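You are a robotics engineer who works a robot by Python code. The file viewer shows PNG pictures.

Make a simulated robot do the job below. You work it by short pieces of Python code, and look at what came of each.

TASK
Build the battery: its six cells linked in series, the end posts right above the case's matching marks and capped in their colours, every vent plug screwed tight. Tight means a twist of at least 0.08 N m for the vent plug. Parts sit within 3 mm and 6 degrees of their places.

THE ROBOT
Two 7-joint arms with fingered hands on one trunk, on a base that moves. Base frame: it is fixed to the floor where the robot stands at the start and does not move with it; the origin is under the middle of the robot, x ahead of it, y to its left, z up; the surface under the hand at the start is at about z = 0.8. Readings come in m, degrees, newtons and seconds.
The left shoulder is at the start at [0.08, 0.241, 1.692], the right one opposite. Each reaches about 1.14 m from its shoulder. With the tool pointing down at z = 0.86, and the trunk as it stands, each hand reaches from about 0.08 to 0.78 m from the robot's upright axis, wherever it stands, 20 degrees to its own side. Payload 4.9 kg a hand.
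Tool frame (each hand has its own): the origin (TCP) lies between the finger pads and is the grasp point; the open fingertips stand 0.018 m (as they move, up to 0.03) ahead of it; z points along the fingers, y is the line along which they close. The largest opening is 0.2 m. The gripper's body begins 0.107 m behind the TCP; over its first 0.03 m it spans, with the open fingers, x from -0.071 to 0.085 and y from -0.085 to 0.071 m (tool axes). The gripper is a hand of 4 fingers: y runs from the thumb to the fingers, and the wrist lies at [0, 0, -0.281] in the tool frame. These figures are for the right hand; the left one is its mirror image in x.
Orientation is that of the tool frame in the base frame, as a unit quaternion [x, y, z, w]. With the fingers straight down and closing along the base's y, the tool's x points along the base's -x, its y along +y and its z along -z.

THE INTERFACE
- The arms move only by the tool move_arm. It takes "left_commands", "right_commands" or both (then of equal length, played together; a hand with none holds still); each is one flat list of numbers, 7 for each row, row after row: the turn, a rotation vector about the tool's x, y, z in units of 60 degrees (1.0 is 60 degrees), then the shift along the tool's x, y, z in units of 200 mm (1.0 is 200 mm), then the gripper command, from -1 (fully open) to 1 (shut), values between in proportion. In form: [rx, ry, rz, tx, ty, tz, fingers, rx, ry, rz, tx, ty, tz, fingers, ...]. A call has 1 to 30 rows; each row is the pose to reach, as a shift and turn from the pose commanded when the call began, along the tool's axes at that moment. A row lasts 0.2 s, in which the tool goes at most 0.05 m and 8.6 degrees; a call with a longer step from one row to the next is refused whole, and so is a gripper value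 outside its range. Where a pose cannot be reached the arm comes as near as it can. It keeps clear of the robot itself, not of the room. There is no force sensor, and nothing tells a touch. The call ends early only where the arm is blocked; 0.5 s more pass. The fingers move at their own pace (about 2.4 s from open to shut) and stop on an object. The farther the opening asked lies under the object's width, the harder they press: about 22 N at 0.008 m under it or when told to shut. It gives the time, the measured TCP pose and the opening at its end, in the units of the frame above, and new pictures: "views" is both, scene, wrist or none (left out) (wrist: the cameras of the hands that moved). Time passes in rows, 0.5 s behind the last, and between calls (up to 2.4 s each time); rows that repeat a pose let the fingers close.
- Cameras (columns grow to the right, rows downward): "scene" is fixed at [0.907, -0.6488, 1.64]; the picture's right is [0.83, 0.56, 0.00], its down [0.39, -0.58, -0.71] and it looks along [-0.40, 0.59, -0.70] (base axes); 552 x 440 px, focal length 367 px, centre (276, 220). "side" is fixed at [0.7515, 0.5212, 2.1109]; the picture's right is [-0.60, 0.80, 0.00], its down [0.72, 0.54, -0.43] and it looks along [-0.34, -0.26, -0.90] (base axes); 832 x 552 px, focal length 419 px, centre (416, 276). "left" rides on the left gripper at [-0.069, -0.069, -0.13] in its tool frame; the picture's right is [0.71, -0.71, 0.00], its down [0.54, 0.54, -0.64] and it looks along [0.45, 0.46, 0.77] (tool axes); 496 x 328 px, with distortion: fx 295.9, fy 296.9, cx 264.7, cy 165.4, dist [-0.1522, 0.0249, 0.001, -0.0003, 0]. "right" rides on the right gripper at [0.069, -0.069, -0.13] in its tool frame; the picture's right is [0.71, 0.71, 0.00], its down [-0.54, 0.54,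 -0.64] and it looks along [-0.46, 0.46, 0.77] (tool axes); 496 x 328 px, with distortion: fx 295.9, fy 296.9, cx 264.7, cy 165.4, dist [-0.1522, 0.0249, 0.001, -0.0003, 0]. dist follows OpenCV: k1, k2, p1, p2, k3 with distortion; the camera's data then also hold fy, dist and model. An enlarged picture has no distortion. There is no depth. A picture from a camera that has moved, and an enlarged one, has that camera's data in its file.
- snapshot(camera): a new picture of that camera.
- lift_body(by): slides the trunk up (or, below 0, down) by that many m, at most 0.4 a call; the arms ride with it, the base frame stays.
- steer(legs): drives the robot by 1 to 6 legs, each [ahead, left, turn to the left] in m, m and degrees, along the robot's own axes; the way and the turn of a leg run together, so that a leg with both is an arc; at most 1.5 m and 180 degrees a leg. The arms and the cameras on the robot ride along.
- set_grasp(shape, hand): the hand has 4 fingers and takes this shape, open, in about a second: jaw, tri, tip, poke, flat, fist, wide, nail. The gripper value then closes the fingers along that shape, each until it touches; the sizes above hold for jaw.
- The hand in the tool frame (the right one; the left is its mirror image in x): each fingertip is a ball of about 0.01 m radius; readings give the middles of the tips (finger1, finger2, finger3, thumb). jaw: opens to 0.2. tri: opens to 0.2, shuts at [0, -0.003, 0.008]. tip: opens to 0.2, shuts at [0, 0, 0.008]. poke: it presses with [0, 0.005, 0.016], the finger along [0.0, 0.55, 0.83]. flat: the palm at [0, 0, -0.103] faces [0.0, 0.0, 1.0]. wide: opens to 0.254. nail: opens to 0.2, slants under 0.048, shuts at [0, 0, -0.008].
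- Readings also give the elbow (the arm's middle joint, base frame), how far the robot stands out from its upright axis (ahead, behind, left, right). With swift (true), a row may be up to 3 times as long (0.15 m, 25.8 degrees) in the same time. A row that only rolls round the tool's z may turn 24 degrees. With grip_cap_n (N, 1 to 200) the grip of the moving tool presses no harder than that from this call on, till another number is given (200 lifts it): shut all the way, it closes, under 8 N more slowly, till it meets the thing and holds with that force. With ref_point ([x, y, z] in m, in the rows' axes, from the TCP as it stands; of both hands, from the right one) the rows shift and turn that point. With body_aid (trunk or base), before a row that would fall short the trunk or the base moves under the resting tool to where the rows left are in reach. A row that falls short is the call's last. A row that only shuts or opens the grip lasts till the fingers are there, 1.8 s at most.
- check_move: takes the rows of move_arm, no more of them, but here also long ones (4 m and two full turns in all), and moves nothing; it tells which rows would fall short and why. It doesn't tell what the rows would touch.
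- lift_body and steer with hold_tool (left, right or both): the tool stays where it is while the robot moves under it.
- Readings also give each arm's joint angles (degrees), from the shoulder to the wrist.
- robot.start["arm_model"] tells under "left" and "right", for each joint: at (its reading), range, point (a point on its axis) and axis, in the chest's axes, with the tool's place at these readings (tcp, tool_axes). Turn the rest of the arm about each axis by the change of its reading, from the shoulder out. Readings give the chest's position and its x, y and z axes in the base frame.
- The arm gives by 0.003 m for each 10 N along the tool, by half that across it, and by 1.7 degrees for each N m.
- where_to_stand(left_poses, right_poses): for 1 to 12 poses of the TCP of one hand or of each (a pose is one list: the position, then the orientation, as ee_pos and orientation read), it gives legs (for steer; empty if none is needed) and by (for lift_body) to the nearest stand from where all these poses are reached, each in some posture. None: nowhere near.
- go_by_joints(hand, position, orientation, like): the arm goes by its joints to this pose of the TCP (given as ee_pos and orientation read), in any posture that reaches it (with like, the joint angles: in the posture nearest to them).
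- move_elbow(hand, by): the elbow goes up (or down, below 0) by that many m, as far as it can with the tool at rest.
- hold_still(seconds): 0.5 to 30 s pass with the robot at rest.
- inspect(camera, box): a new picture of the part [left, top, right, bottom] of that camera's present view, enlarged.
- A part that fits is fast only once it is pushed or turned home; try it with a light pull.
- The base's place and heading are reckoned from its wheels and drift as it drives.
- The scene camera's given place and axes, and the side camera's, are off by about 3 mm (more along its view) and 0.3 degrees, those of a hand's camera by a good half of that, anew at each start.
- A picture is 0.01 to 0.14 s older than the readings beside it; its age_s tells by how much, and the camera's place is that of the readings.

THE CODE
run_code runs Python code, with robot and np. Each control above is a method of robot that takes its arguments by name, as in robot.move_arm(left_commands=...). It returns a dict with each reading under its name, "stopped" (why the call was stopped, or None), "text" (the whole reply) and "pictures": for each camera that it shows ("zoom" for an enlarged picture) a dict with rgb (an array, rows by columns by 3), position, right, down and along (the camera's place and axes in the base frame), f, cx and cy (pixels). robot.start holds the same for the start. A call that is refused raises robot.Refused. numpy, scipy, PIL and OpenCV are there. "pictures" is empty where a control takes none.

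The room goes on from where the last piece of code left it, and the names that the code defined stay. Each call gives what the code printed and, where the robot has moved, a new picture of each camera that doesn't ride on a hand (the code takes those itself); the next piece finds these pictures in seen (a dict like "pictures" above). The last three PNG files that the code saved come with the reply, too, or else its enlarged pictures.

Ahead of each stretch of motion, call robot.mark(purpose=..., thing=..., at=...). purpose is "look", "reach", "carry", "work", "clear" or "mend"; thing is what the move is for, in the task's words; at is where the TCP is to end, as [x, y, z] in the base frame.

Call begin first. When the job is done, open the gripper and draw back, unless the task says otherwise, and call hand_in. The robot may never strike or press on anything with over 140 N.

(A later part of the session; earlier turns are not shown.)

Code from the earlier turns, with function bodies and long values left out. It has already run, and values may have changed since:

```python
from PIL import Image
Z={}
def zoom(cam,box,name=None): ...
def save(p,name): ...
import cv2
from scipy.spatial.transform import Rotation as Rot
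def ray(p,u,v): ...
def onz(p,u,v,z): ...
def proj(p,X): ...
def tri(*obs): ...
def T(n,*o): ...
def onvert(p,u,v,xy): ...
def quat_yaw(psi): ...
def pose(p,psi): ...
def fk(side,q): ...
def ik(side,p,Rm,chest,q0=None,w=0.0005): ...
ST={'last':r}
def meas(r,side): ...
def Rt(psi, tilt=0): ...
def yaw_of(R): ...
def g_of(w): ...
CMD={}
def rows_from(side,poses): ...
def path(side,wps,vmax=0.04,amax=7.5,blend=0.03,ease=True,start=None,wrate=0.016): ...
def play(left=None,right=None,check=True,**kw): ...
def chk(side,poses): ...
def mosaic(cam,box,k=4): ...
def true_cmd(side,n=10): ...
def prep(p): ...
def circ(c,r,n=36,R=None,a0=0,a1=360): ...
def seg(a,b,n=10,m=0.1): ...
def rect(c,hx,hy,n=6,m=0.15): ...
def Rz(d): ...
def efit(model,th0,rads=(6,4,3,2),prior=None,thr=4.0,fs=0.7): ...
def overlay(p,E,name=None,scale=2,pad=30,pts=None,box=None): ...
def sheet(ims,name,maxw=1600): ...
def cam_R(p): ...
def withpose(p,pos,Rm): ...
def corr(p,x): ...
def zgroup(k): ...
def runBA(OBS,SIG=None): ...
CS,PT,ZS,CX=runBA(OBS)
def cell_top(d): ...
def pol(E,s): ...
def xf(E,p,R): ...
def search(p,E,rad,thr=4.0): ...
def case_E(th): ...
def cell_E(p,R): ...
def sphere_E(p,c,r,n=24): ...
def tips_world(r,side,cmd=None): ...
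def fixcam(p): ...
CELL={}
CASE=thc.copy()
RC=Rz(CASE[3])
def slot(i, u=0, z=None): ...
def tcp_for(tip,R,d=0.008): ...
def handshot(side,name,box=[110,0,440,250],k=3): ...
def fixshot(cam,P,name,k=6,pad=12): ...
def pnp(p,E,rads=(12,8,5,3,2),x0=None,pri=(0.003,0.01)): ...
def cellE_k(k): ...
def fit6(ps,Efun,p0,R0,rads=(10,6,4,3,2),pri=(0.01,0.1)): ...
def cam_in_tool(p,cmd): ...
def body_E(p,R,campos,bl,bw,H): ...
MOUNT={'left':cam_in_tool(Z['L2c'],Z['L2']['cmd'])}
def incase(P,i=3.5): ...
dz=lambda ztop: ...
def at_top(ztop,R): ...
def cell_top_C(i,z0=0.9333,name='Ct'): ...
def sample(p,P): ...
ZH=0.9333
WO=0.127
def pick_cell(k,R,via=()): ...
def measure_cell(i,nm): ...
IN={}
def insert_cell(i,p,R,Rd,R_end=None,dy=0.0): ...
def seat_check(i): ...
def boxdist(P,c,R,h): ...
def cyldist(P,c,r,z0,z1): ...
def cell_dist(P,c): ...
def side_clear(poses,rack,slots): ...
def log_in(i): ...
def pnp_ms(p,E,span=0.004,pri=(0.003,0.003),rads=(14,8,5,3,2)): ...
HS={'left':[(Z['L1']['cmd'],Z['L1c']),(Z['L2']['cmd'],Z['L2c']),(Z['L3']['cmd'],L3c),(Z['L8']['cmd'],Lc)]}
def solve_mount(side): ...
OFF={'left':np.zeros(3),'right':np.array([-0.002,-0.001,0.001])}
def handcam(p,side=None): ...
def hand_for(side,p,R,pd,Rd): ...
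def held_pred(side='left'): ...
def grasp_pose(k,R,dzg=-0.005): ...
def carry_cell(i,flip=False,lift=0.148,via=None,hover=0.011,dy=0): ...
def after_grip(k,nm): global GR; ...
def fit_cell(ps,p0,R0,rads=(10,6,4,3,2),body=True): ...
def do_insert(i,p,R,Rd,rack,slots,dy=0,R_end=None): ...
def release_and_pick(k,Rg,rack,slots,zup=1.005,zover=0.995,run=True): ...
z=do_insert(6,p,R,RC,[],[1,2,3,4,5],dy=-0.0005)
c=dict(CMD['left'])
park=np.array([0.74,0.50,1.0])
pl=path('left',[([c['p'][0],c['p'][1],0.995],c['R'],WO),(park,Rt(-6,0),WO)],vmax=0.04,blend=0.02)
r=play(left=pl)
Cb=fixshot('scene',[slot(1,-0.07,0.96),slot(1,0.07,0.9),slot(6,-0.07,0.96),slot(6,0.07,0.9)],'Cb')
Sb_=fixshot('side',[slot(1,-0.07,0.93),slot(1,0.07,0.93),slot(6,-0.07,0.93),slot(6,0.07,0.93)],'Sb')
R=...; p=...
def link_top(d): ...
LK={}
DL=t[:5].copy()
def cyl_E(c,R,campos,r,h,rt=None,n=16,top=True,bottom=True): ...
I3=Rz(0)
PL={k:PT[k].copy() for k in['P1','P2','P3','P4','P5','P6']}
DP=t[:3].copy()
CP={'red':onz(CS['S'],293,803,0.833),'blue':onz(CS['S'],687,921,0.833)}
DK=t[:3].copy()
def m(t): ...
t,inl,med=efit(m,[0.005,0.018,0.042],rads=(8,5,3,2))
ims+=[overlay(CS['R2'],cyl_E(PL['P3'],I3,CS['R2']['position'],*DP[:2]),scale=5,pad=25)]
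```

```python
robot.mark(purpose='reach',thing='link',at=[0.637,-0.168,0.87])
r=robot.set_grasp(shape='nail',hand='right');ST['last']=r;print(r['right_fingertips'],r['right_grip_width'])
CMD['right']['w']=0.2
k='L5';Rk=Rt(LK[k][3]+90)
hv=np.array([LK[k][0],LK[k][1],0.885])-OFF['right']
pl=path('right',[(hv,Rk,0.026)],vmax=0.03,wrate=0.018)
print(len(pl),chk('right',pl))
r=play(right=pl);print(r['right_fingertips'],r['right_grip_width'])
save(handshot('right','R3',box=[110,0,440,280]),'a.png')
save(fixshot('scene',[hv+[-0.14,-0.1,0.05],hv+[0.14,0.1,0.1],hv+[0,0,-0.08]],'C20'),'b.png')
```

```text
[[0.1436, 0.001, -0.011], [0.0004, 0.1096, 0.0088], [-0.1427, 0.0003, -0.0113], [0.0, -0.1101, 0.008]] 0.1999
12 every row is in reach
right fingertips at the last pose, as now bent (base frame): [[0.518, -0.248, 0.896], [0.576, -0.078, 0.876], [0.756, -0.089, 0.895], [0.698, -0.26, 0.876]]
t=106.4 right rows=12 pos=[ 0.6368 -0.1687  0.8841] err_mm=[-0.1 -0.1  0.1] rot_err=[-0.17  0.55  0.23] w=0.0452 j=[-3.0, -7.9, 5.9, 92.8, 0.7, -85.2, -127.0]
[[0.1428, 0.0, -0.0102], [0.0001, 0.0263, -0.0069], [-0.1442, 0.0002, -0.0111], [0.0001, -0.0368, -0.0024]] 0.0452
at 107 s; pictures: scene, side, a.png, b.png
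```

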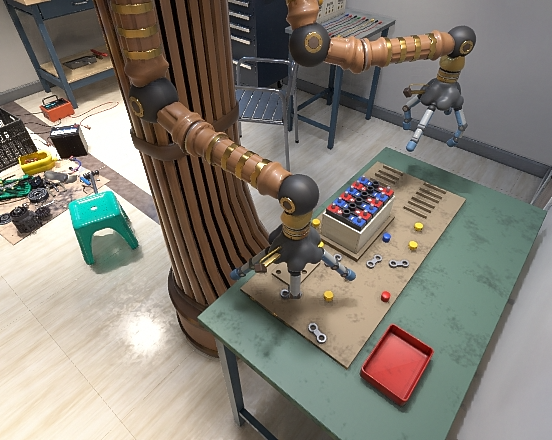

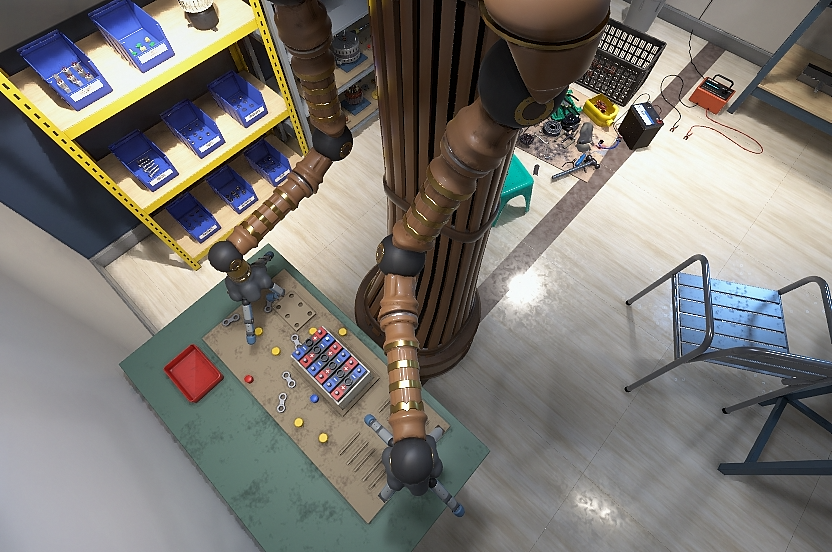

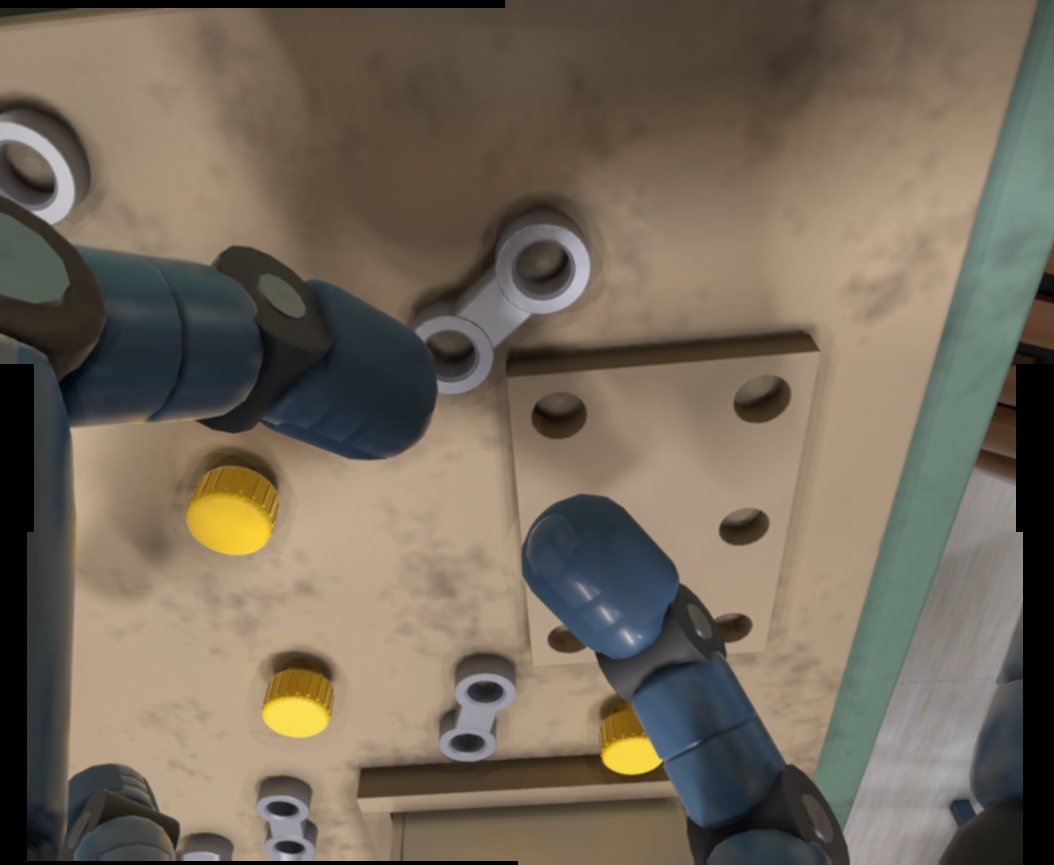

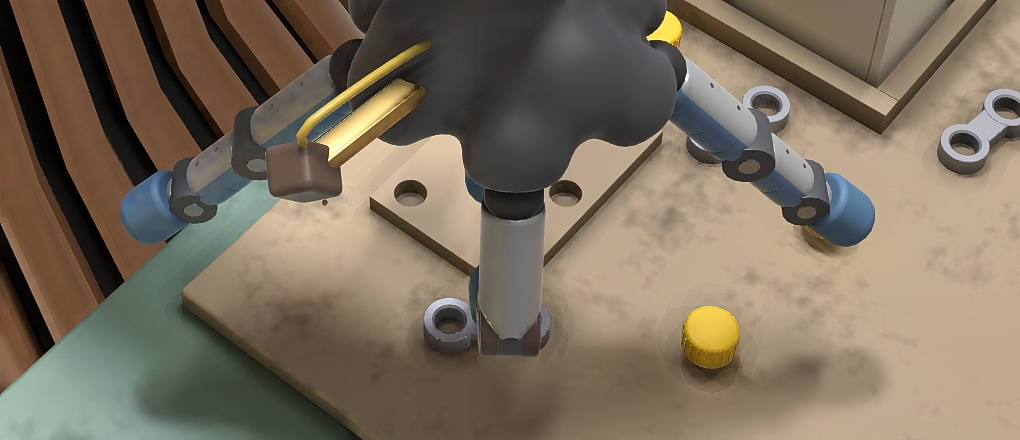

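```python
import re,ast
def tips_now(side,n=12):
    R=CMD[side]['R'];out=[];rng=np.random.default_rng(1)
    for i in range(n):
        d=rng.uniform(-0.002,0.002,3)
        t=robot.check_move(**{side+'_commands':[0,0,0,*map(float,d/0.2),g_of(CMD[side]['w'])]})['text']
        out.append(np.array(ast.literal_eval(re.search(r'\[\[.*\]\]',t).group(0)))-R.apply(d))
    return R.inv().apply(np.mean(out,0)-CMD[side]['p'])
print(tips_now('right'))
def linkE(k): return xf(link_top(DL),LK[k][:3],Rz(LK[k][3]))
def plugE(k,campos): return pol(cyl_E(PL[k],I3,campos,DP[0],DP[1],0.0015),0)
HOLES={k:PT[k] for k in['h1','h2','h3','h4','h5','h6']}
t,inl,med=efit(lambda t:[(c,circ([t[2+2*i],t[3+2*i],t[1]],t[0],24)) for i,k in enumerate(HOLES) for c in[CS['C'],Z['s_a_c'] if 's_a_c' in Z else Z.setdefault('s_a_c',fixcam(Z['s_a']))]],np.r_[0.007,0.825,np.concatenate([HOLES[k][:2] for k in HOLES])],rads=(4,3,2));print(t[:2],inl)
HE=pol(np.vstack([circ([t[2+2*i],t[3+2*i],t[1]],t[0],24) for i in range(6)]),0)
def board_E(campos,links=('L1','L2','L3','L4','L5'),plugs=('P1','P2','P3','P4','P5','P6')):
    return np.vstack([linkE(k) for k in links]+[plugE(k,campos) for k in plugs]+[HE])
def inview(p,E):
    u=proj(p,E[:,:3]);H,W=p['rgb'].shape[:2];z=(E[:,:3]-p['position'])@p['along']
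    return E[(u[:,0]>0)&(u[:,0]<W)&(u[:,1]>0)&(u[:,1]<H)&(z>0)]
HS['right']=[]
for nm in['R2','R3']:
    p=Z[nm];E=board_E(p['position'])
    if nm=='R2':E=np.vstack([E,case_E(CASE)])
    E=inview(p,E);pc,t,inl=pnp_ms(p,E,span=0.003,pri=(0.003,0.005));print(nm,np.round(t[:3]*1000,2),np.round(np.degrees(t[3:]),2),round(inl,2))
    HS['right'].append((p['cmd'],pc));Z[nm+'c']=pc
sheet([overlay(pc,E,scale=1.3,pad=10)],'a.png')
print(solve_mount('right')[:2])
```

```text
[[ 0.144  -0.0004 -0.012 ]
 [ 0.0001  0.0229 -0.0073]
 [-0.144   0.0003 -0.0105]
 [-0.     -0.0258 -0.0073]]
[0.0076 0.8252] 1.0
R2 [ 0.21  0.5  -0.59] [ 0.23 -0.29 -0.12] 0.85
R3 [-1.8   2.71  1.09] [ 0.22 -0.07 -0.14] 0.7
world offset [1.4962 2.3525 2.0715] mount [ 0.0697 -0.069  -0.13  ]
  res [-0.   0.1  0.7] [-0.28  0.05 -0.17]
  res [ 0.  -0.1 -0.7] [0.26 0.12 0.17]
(array([0.0015, 0.0024, 0.0021]), array([ 0.0697, -0.069 , -0.13  ]))
at 107 s; pictures: scene, side, a.png
```

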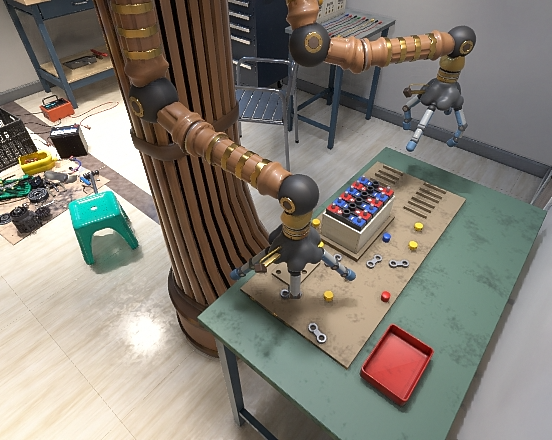

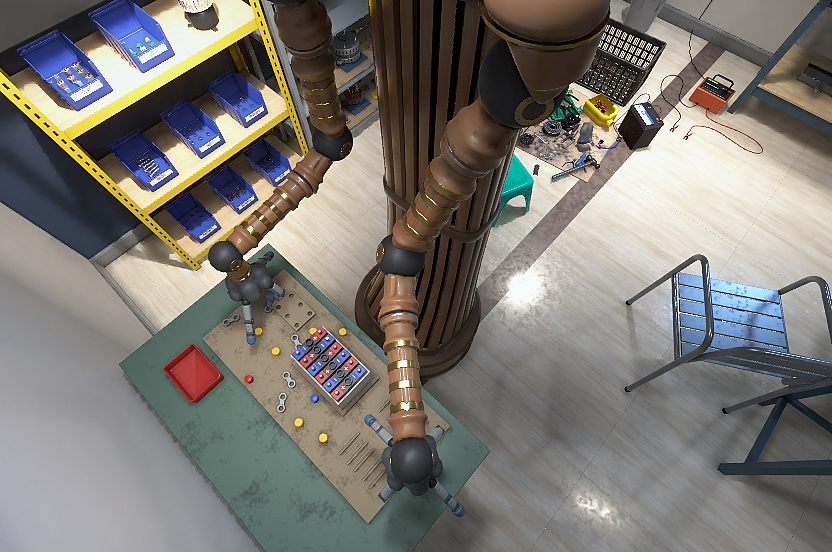

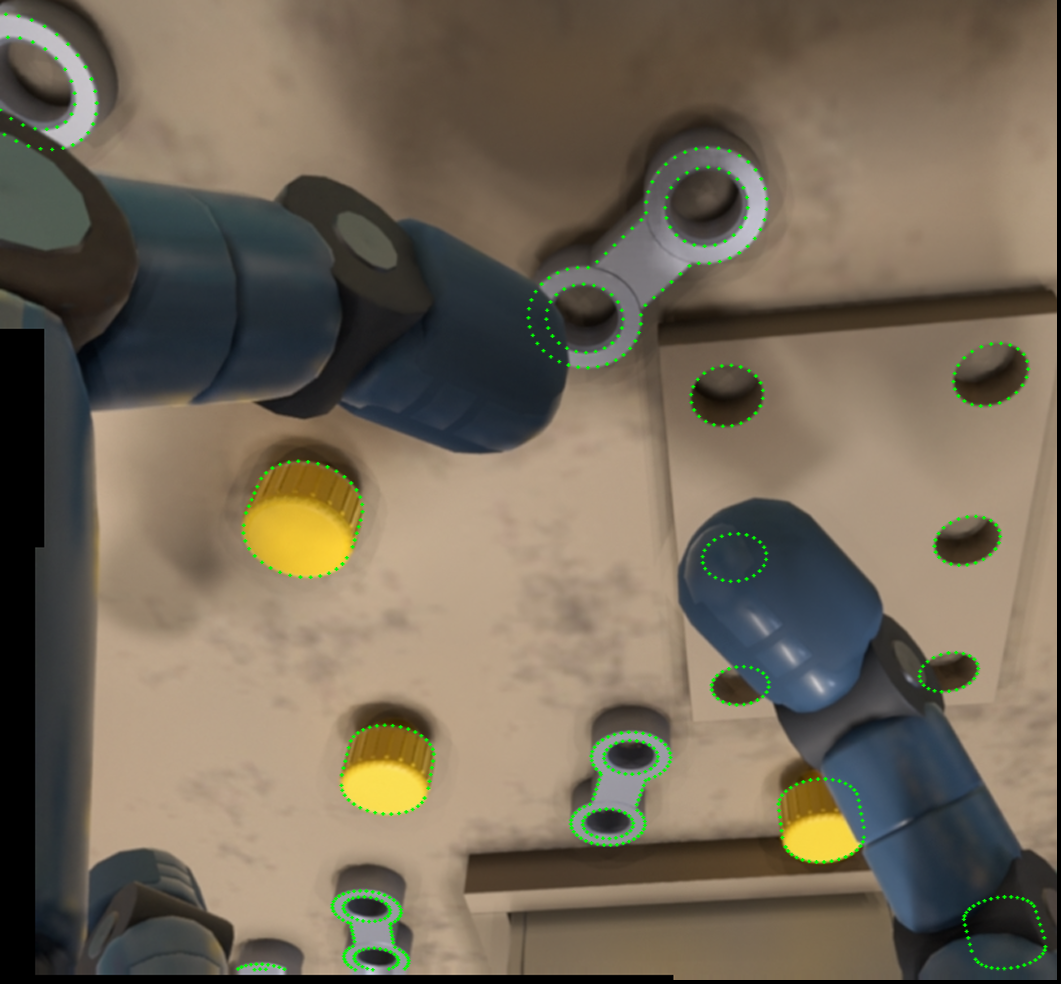

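```python
def ctips(side,rv,d):
    t=robot.check_move(**{side+'_commands':[*map(float,np.array(rv)/60),*map(float,np.array(d)/0.2),g_of(CMD[side]['w'])]})['text']
    m=re.search(r'\[\[.*\]\]',t);return (np.array(ast.literal_eval(m.group(0))) if m else None),t
def true_cmd2(side,n=24):
    rng=np.random.default_rng(2);D=[];Y=[]
    for i in range(n):
        d=rng.uniform(-0.15,0.15,3);d[2]=rng.uniform(-0.12,0.05);tp,t=ctips(side,[0,0,0],d)
        if tp is not None and t.startswith('every'):D.append(d);Y.append(tp.mean(0))
    D=np.array(D);Y=np.array(Y);R,_=Rot.align_vectors(Y-Y.mean(0),D-D.mean(0));m0=(Y-R.apply(D)).mean(0)
    res=Y-R.apply(D)-m0
    A=[];b=[]
    for i in range(n):
        rv=rng.uniform(-1,1,3)*[20,20,40];tp,t=ctips(side,rv,[0,0,-0.03])
        if tp is not None and t.startswith('every'):
            A.append(np.c_[np.eye(3),(R*Rot.from_rotvec(np.radians(rv))).as_matrix()]);b.append(tp.mean(0)-R.apply([0,0,-0.03]))
    A.append(np.c_[np.eye(3),R.as_matrix()]*3);b.append(m0*3)
    x=np.linalg.lstsq(np.vstack(A),np.concatenate(b),rcond=None)[0]
    print(side,len(D),len(b),'res',res.std(0)*1000,'mean tip',x[3:],'dp',(x[:3]-CMD[side]['p'])*1000,'dR',np.degrees((R*CMD[side]['R'].inv()).as_rotvec()))
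    return x[:3],R
TC={s:true_cmd2(s) for s in['left','right']}
```

```text
left 24 25 res [0.1577 0.125  0.1372] mean tip [ 0.      0.0003 -0.0023] dp [-0.0984  0.0326  0.2822] dR [-0.0785 -0.1329 -0.0744]
right 24 25 res [0.1491 0.1543 0.1297] mean tip [ 0.     -0.0008 -0.0089] dp [0.042  0.018  0.4257] dR [-0.1937  0.2162  0.195 ]
at 107 s; pictures: scene, side
```

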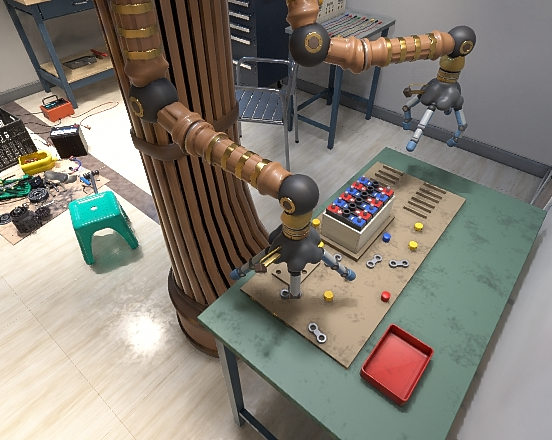

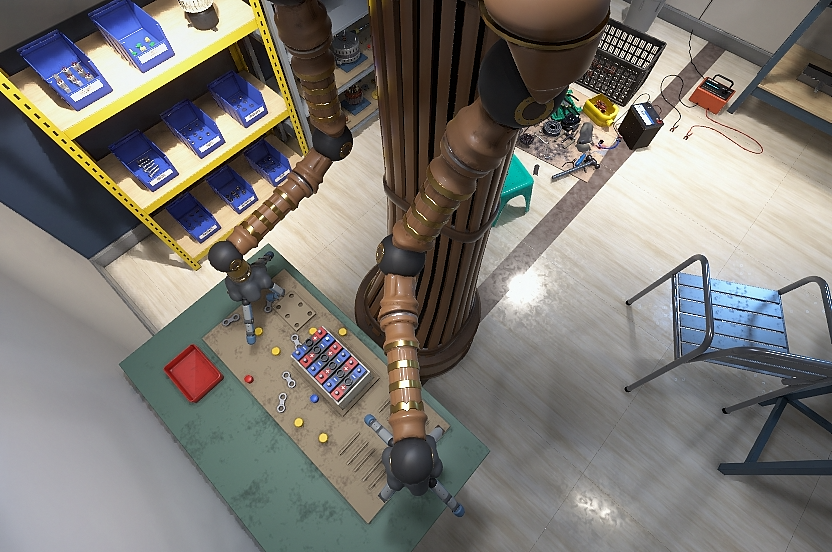

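```python
Er=TC['right'][1]*CMD['right']['R'].inv()
for s in TC:CMD[s]['p'],CMD[s]['R']=TC[s]
Z['R2']['cmd']['R']=Er*Z['R2']['cmd']['R'];Z['R3']['cmd'].update(p=CMD['right']['p'].copy(),R=CMD['right']['R'])
c=Z['R2']['cmd'];ft=np.array(Z['R2']['read']['right_fingertips'])
def m(t):
    o=[]
    for cam,idx in[(CS['S'],[0,1,2]),(CS['C'],[0,2,3])]:
        for i in idx:
            v=ft[i].copy();v[:2]*=1+t[3]/0.11;v[2]=0
            top=c['p']+t[:3]+c['R'].apply(v)+[0,0,0.008]
            E=cyl_E(top,I3,cam['position'],t[4],0.016,top=False,bottom=False)
            E=np.vstack([E,cyl_E(top,I3,cam['position'],t[4]-0.003,0.0225,top=False,n=12)[3:9]])
            o.append((cam,E))
    return o
t,inl,med=efit(m,[0,0,0,0.0025,0.0125],rads=(7,5,3,2));print(t*1000,inl)
sheet([overlay(cam,E,scale=4,pad=25) for cam,E in m(t)],'a.png')
print(solve_mount('right')[:2])
```

```text
[-0.8008  0.2047  3.2921  2.1043 12.6057] 0.53125
world offset [0.9034 1.9144 1.4133] mount [ 0.0698 -0.0688 -0.13  ]
  res [-0.   0.1  0.8] [-0.21  0.08 -0.17]
  res [ 0.  -0.1 -0.8] [0.22 0.05 0.17]
(array([0.0009, 0.0019, 0.0014]), array([ 0.0698, -0.0688, -0.13  ]))
at 107 s; pictures: a.png
```

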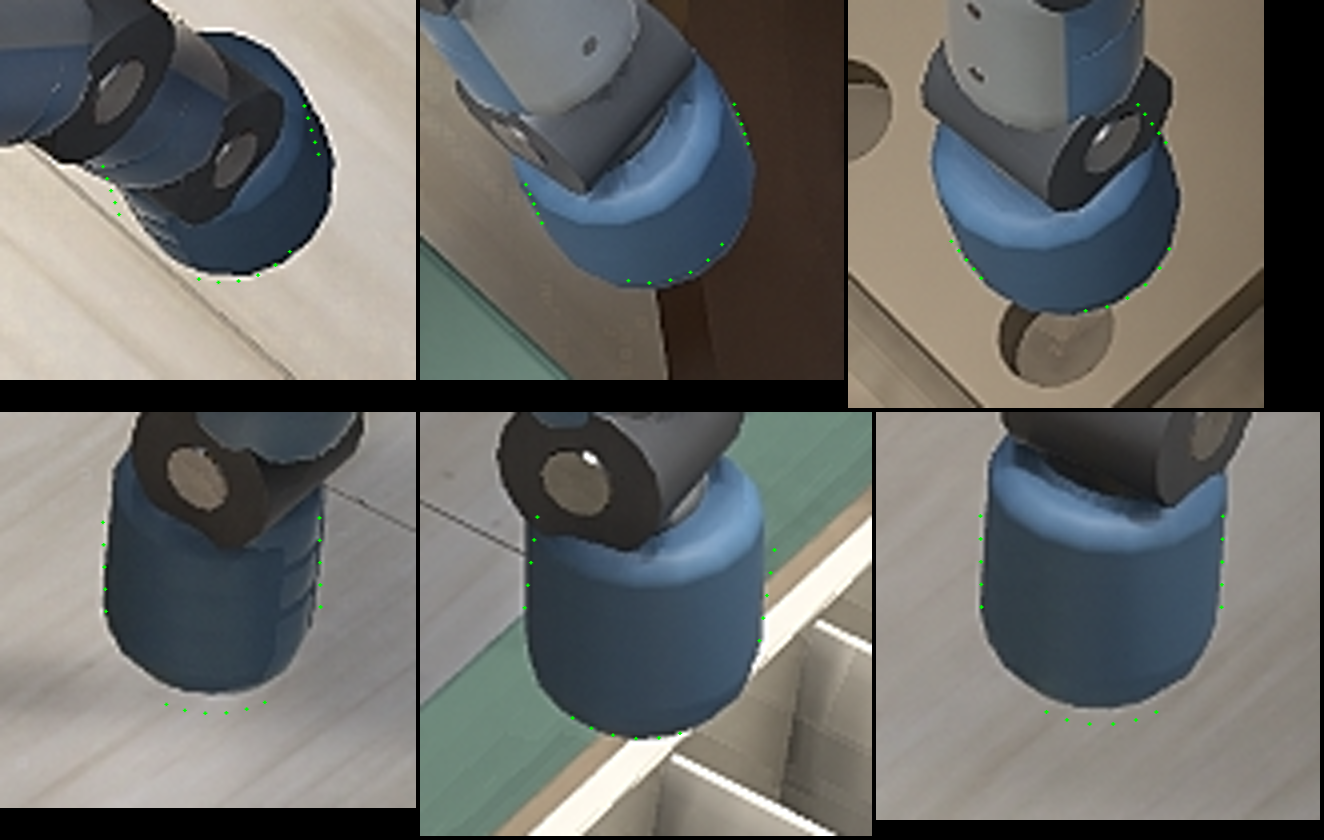

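```python
OFF['right']=np.array([0.0,0.0008,0.0012])
def mount_given(side,off):
    a=np.mean([c['R'].inv().apply(p['position']-c['p']-off) for c,p in HS[side]],0);q=Rot.concatenate([c['R'].inv()*Rot.from_matrix(cam_R(p)) for c,p in HS[side]]).mean();return a,q
MOUNT['right']=mount_given('right',OFF['right']);print(MOUNT['right'][0])
hc=np.mean([HE[24*i:24*i+24,:3].mean(0) for i in range(6)],0)
t,inl,med=efit(lambda t:[(c,xf(rect([0,0,0],t[2],t[3],14,0.05),[t[0],t[1],0.8252],RC)) for c in[CS['C'],Z['s_a_c'],Z['R3c']]],[hc[0],hc[1],0.040,0.058],rads=(10,6,3,2));PLATE=t;print(t,inl)
# frame round the case
t,inl,med=efit(lambda t:[(c,xf(rect([0,0,0],t[0],t[1],20,0.05),[CASE[0],CASE[1],t[2]],RC)) for c in[CS['C'],CS['S'],Z['R2c']]],[0.075,0.114,0.829],rads=(8,5,3,2));FRAME=t;print(t,inl)
def ortho(p,z,x0,x1,y0,y1,s=2500):
    xs=np.arange(x1,x0,-1/s);ys=np.arange(y1,y0,-1/s);P=np.stack(np.meshgrid(ys,xs)[::-1]+(np.full((len(xs),len(ys)),z),),-1) if isinstance(np.meshgrid(ys,xs),tuple) else None
    return np.ascontiguousarray(sample(p,P).clip(0,255).astype(np.uint8))
im=ortho(CS['S'],0.825,0.5,0.9,-0.3,0.3)
def opx(P,x1=0.9,y1=0.3,s=2500): return (int((y1-P[1])*s),int((x1-P[0])*s))
for k in LK:
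    n=Rz(LK[k][3]).apply([0,1,0]);a=Rz(LK[k][3]).apply([1,0,0])
    for s in(-1,1):
        cv2.circle(im,opx(LK[k][:3]+s*n*0.023),int(0.011*2500),(0,255,0),1);cv2.circle(im,opx(LK[k][:3]+s*a*0.144),int(0.011*2500),(0,0,255),1);cv2.circle(im,opx(LK[k][:3]+s*a*0.116),int(0.011*2500),(255,0,255),1)
        cv2.line(im,opx(LK[k][:3]),opx(LK[k][:3]+s*a*0.144),(0,0,255),1)
    cv2.putText(im,k,opx(LK[k][:3]+[0,-0.03,0]),0,0.6,(0,0,0),2)
for c,h in[(PLATE[:2],PLATE[2:4]),(CASE[:2],FRAME[:2]),(CASE[:2],CASE[4:6])]:
    cv2.polylines(im,[np.array([opx(np.r_[c,0]+RC.apply([a*h[0],b*h[1],0])) for a,b in[(-1,-1),(1,-1),(1,1),(-1,1)]])],True,(255,0,0),1)
for k,v in list(PL.items())+list(CP.items()):cv2.circle(im,opx(v),30,(255,0,0),1);cv2.putText(im,k,opx(v+[0,-0.014,0]),0,0.6,(0,0,0),2)
Image.fromarray(im).save('a.png')
```

```text
[ 0.0687 -0.068  -0.1302]
[ 0.601  -0.0882  0.0408  0.0593] 0.9464285714285714
[0.0759 0.1148 0.8303] 0.6625
at 107 s; pictures: a.png
```

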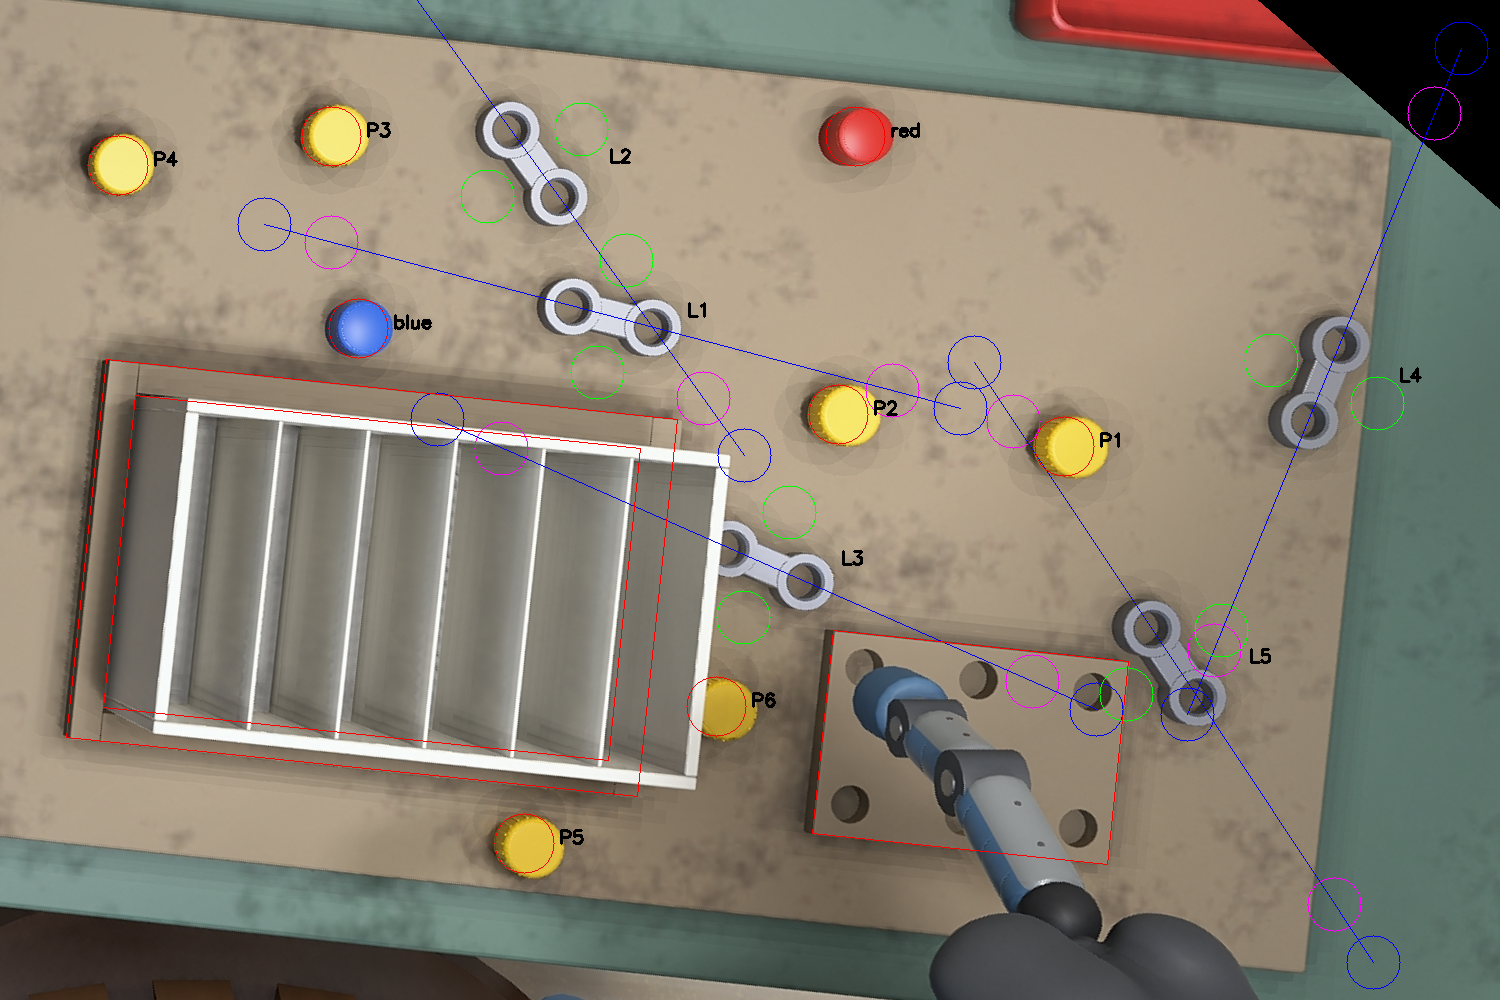

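```python
St=fixshot('side',[[0.85,-0.32,0.83],[1.03,-0.32,0.83],[0.87,-0.08,0.83],[1.03,-0.1,0.83]],'Stray',k=5)
Ct=fixshot('scene',[[0.85,-0.32,0.83],[1.03,-0.32,0.83],[0.87,-0.08,0.83],[1.03,-0.1,0.83]],'Ctray',k=4)
ims=[]
for z in(0.82,0.83,0.84):
    a=ortho(St,z,0.82,1.05,-0.34,-0.08,1500);b=ortho(Ct,z,0.82,1.05,-0.34,-0.08,1500);ims.append((a//2+b//2))
sheet(ims,'a.png')
# knuckle pins of the open jaw (right hand, earlier scene picture), in the tool frame
c=Z['R2']['cmd'];C=CS['C']
def on_plane(p,u,v,P0,n):
    o,d=ray(p,u,v);return o+d*np.dot(P0-o,n)/np.dot(d,n)
P0=c['p']+OFF['right']
for nm,uv,off in[('pip',(552,252),0.011),('dip',(571,336),0.0095),('base',(503,101),0.0)]:
    X=on_plane(C,*uv,P0+c['R'].apply([0,-off,0]),c['R'].apply([0,1,0]));print(nm,c['R'].inv().apply(X-P0))
```

```text
pip [-0.0917 -0.011  -0.0594]
dip [-0.1045 -0.0095 -0.0194]
base [-0.0576 -0.     -0.114 ]
at 107 s; pictures: a.png
```

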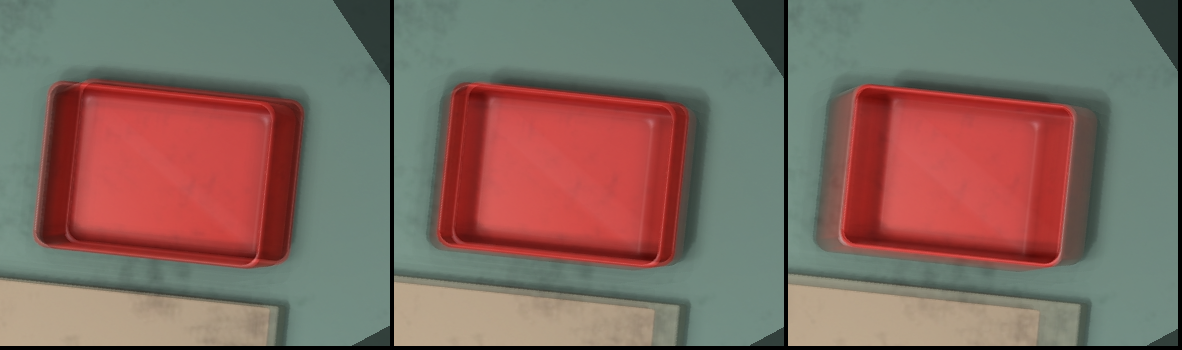

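```python
k='L4';Rk=Rt(LK[k][3]+90)
hv=np.array([LK[k][0],LK[k][1],0.866])-OFF['right']
robot.mark(purpose='reach',thing='link',at=[float(hv[0]),float(hv[1]),0.834])
r=robot.set_grasp(shape='tip',hand='right');ST['last']=r;CMD['right']['w']=0.2;print(r['right_fingertips'])
pl=path('right',[([hv[0],hv[1],0.88],Rk,0.026),(hv,Rk,0.026)],vmax=0.03,amax=8.2,wrate=0.018,blend=0.015)
t=chk('right',pl);print(len(pl),t);assert t.startswith('every')
r=play(right=pl);print(r['right_fingertips'],r['right_grip_width'])
Rr=handcam(handshot('right','R4',box=[110,0,440,280]));save(Rr,'a.png')
save(fixshot('scene',[hv+[-0.1,-0.1,0.05],hv+[0.1,0.1,0.1],hv+[0,0,-0.08]],'C21'),'b.png')
print(tips_now('right'))
```

```text
[[0.1427, 0.0005, -0.0112], [0.0001, 0.1053, 0.0095], [-0.1435, 0.0007, -0.011], [-0.0005, -0.1083, 0.0091]]
17 right hand would fall short: row 11, 12, 13, 14, 15, 16, 17 (row 11: joint 1, 7 at its end (1 is at the shoulder); short by 0.007 m and 6.0 degrees; another posture of the arm reaches the last pose; with body_aid the robot looks for a place from which the rows are in reach)
right fingertips at the last pose, as now bent (base frame): [[0.88, -0.285, 0.876], [0.706, -0.332, 0.857], [0.615, -0.176, 0.876], [0.789, -0.129, 0.857]]
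Traceback (most recent call last):
  File "code64", line 6, in <module>
    t=chk('right',pl);print(len(pl),t);assert t.startswith('every')
                                              ~~~~~~~~~~~~^^^^^^^^^
AssertionError
at 108 s; pictures: scene, side
```

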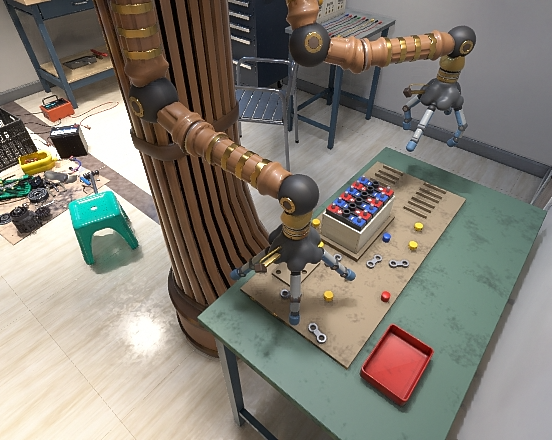

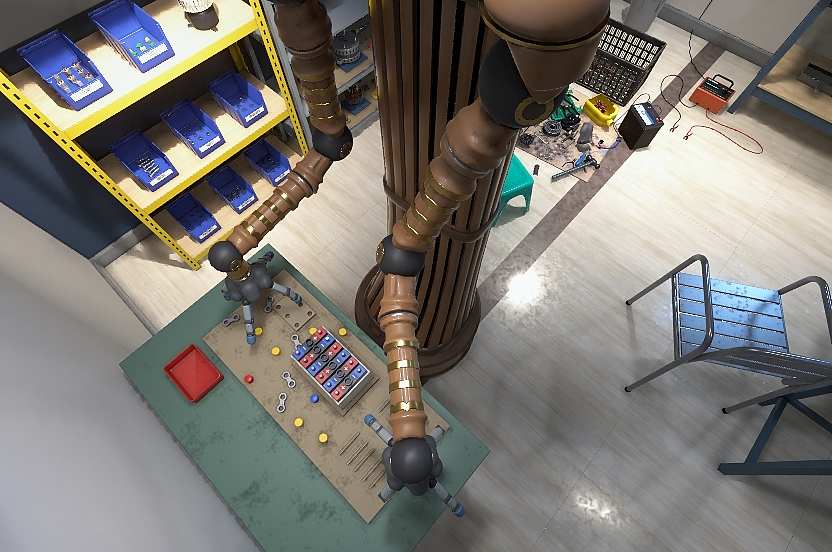

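```python
Rk=Rt(LK[k][3]-90)
pl=path('right',[([hv[0],hv[1],0.88],Rk,0.03),(hv,Rk,0.026)],vmax=0.03,amax=8.2,wrate=0.016,blend=0.015)
t=chk('right',pl);print(len(pl),t);assert t.startswith('every')
r=play(right=pl);print(r['right_fingertips'],r['right_grip_width'])
Rr=handcam(handshot('right','R4',box=[110,0,440,280]));save(Rr,'a.png')
save(fixshot('scene',[hv+[-0.1,-0.1,0.05],hv+[0.1,0.1,0.1],hv+[0,0,-0.08]],'C21'),'b.png')
print(tips_now('right'))
```

```text
13 every row is in reach
right fingertips at the last pose, as now bent (base frame): [[0.615, -0.176, 0.876], [0.789, -0.129, 0.857], [0.88, -0.285, 0.876], [0.706, -0.332, 0.857]]
t=111.0 right rows=13 pos=[ 0.7476 -0.2299  0.8627] err_mm=[ 0.4  0.7 -2.1] rot_err=[0.07 0.34 0.03] w=0.031 j=[1.9, 8.1, 9.9, 72.5, -1.4, -80.6, -79.3]
[[0.1423, -0.0002, -0.0105], [-0.0004, 0.0243, 0.0085], [-0.1457, -0.0003, -0.0126], [0.0003, -0.0289, 0.0089]] 0.031
[[ 0.1419  0.0001 -0.0101]
 [-0.      0.024   0.0089]
 [-0.146   0.0001 -0.0127]
 [ 0.     -0.029   0.0089]]
at 111 s; pictures: scene, side, a.png, b.png
```

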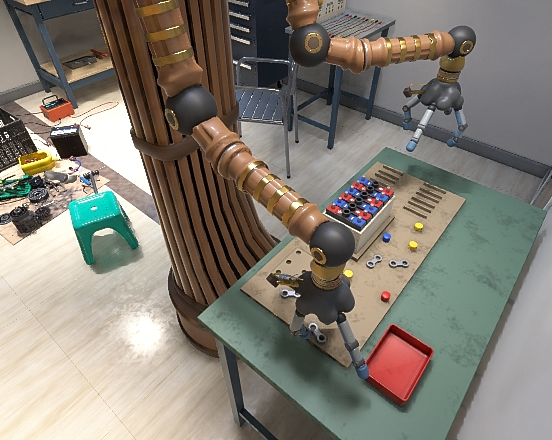

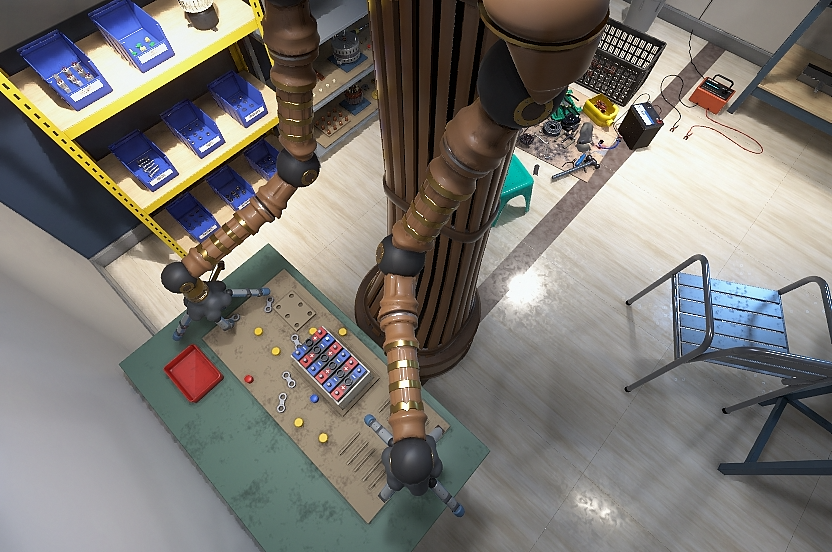

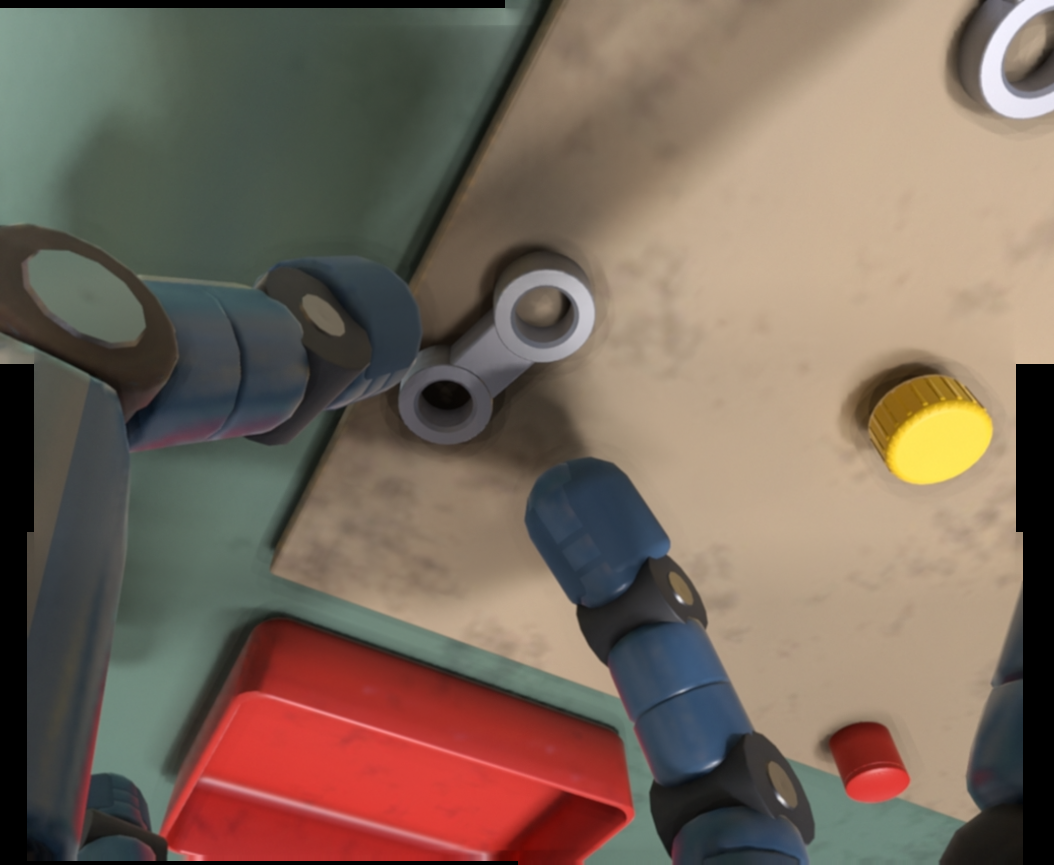

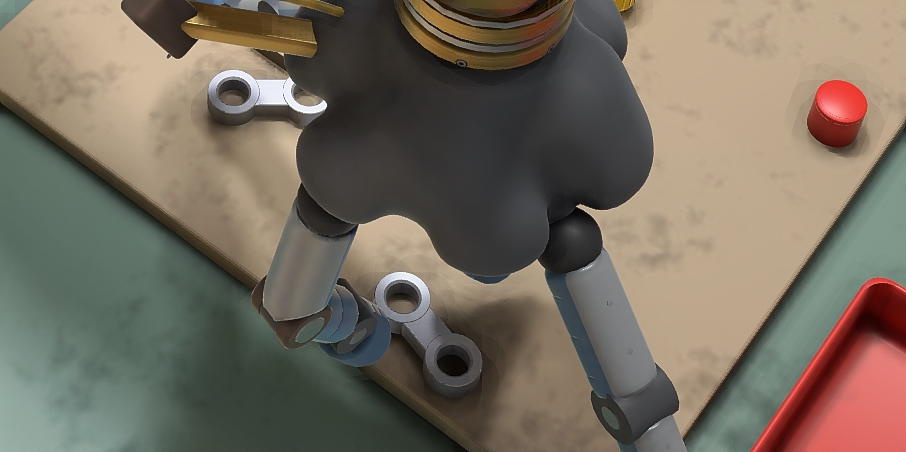

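```python
def capE(k,campos): return pol(cyl_E(CP[k],I3,campos,DK[0],DK[1],0.002),0)
def locate(p,E,side='right',span=0.002,keep=True,pri=(0.002,0.003)):
    E=inview(p,E);pc,t,inl=pnp_ms(p,E,span=span,pri=pri);a,q=MOUNT[side];c=p['cmd']
    off=pc['position']-c['R'].apply(a)-c['p']
    print('locate: d',np.round(t[:3]*1000,1),np.round(np.degrees(t[3:]),2),'inl',round(inl,2),'tcp-cmd',np.round(off*1000,1))
    if keep:HS[side].append((c,pc))
    return pc,off,E
Rc,off,E=locate(Rr,np.vstack([linkE('L4'),linkE('L5'),plugE('P1',Rr['position']),capE('red',Rr['position'])]))
sheet([overlay(Rc,E,scale=1,pad=20)],'a.png')
solve_mount('right')
```

```text
locate: d [ 0.6 -1.1  1.9] [0.06 0.17 0.02] inl 0.87 tcp-cmd [ 0.6 -0.3  1. ]
world offset [-0.1695  0.4668  1.3422] mount [ 0.0682 -0.068  -0.13  ]
  res [-0.5  0.8  0.9] [-0.2   0.02 -0.18]
  res [ 0.2 -0.2 -0.8] [ 0.25 -0.    0.16]
  res [ 0.3 -0.6 -0.1] [0.04 0.11 0.02]
at 111 s; pictures: a.png
```

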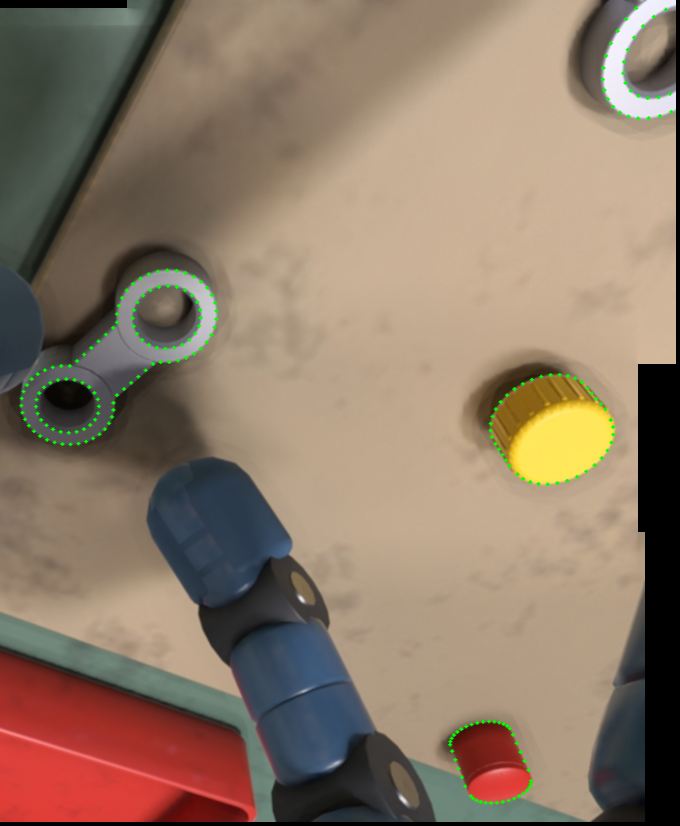

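```python
def handcam(p,side=None,thr=0.003):
    side=side or p['cam'];a,b=MOUNT[side];c=p['cmd'];pm,_=meas(p['read'],side);d=pm-c['p']
    d=np.where(np.abs(d)>thr,d,0)
    return withpose(p,c['p']+OFF[side]+d+c['R'].apply(a),(c['R']*b).as_matrix())
o,a,q=solve_mount('right');OFF['right']=o;MOUNT['right']=(a,q)
g=np.array([LK[k][0],LK[k][1],0.8345])-[0.0006,-0.0003,0.001]
pl=[(g+[0,0,z],Rk,0.026) for z in(0.018,0.007,0.002,0)]
r=play(right=pl);print(r['right_fingertips'])
r=play(right=[(g,Rk,0.0)],grip_cap_n=8);print(r['right_fingertips'])
Rr=handcam(handshot('right','R5',box=[110,40,440,280]));save(Rr,'a.png')
save(fixshot('scene',[g+[-0.13,0.05,0.02],g+[0.03,0.03,0.05],g+[0,-0.04,-0.02]],'C22'),'b.png')
print(tips_now('right'))
```

```text
world offset [-0.1695  0.4668  1.3422] mount [ 0.0682 -0.068  -0.13  ]
  res [-0.5  0.8  0.9] [-0.2   0.02 -0.18]
  res [ 0.2 -0.2 -0.8] [ 0.25 -0.    0.16]
  res [ 0.3 -0.6 -0.1] [0.04 0.11 0.02]
t=112.1 right rows=4 pos=[ 0.746  -0.2301  0.8331] err_mm=[-0.6 -0.6 -0.4] rot_err=[0.07 0.34 0.15] w=0.0264 j=[2.2, 9.3, 9.8, 66.5, -1.6, -75.8, -79.4]
[[0.146, 0.0007, -0.0132], [0.0004, 0.0229, 0.0083], [-0.1457, -0.0003, -0.0126], [-0.0006, -0.0222, 0.0077]]
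t=113.6 right rows=1 pos=[ 0.7461 -0.2302  0.8336] err_mm=[-0.5 -0.7  0.1] rot_err=[0.07 0.34 0.15] w=0.0082 j=[2.2, 9.3, 9.8, 66.6, -1.7, -75.9, -79.4]
[[0.1362, -0.0001, -0.0045], [0.0002, 0.0141, 0.0087], [-0.1352, -0.0001, -0.0045], [-0.0002, -0.0137, 0.0079]]
[[ 0.1361  0.0001 -0.005 ]
 [-0.0001  0.014   0.008 ]
 [-0.135   0.0001 -0.0038]
 [ 0.0001 -0.013   0.008 ]]
at 114 s; pictures: scene, side, a.png, b.png
```

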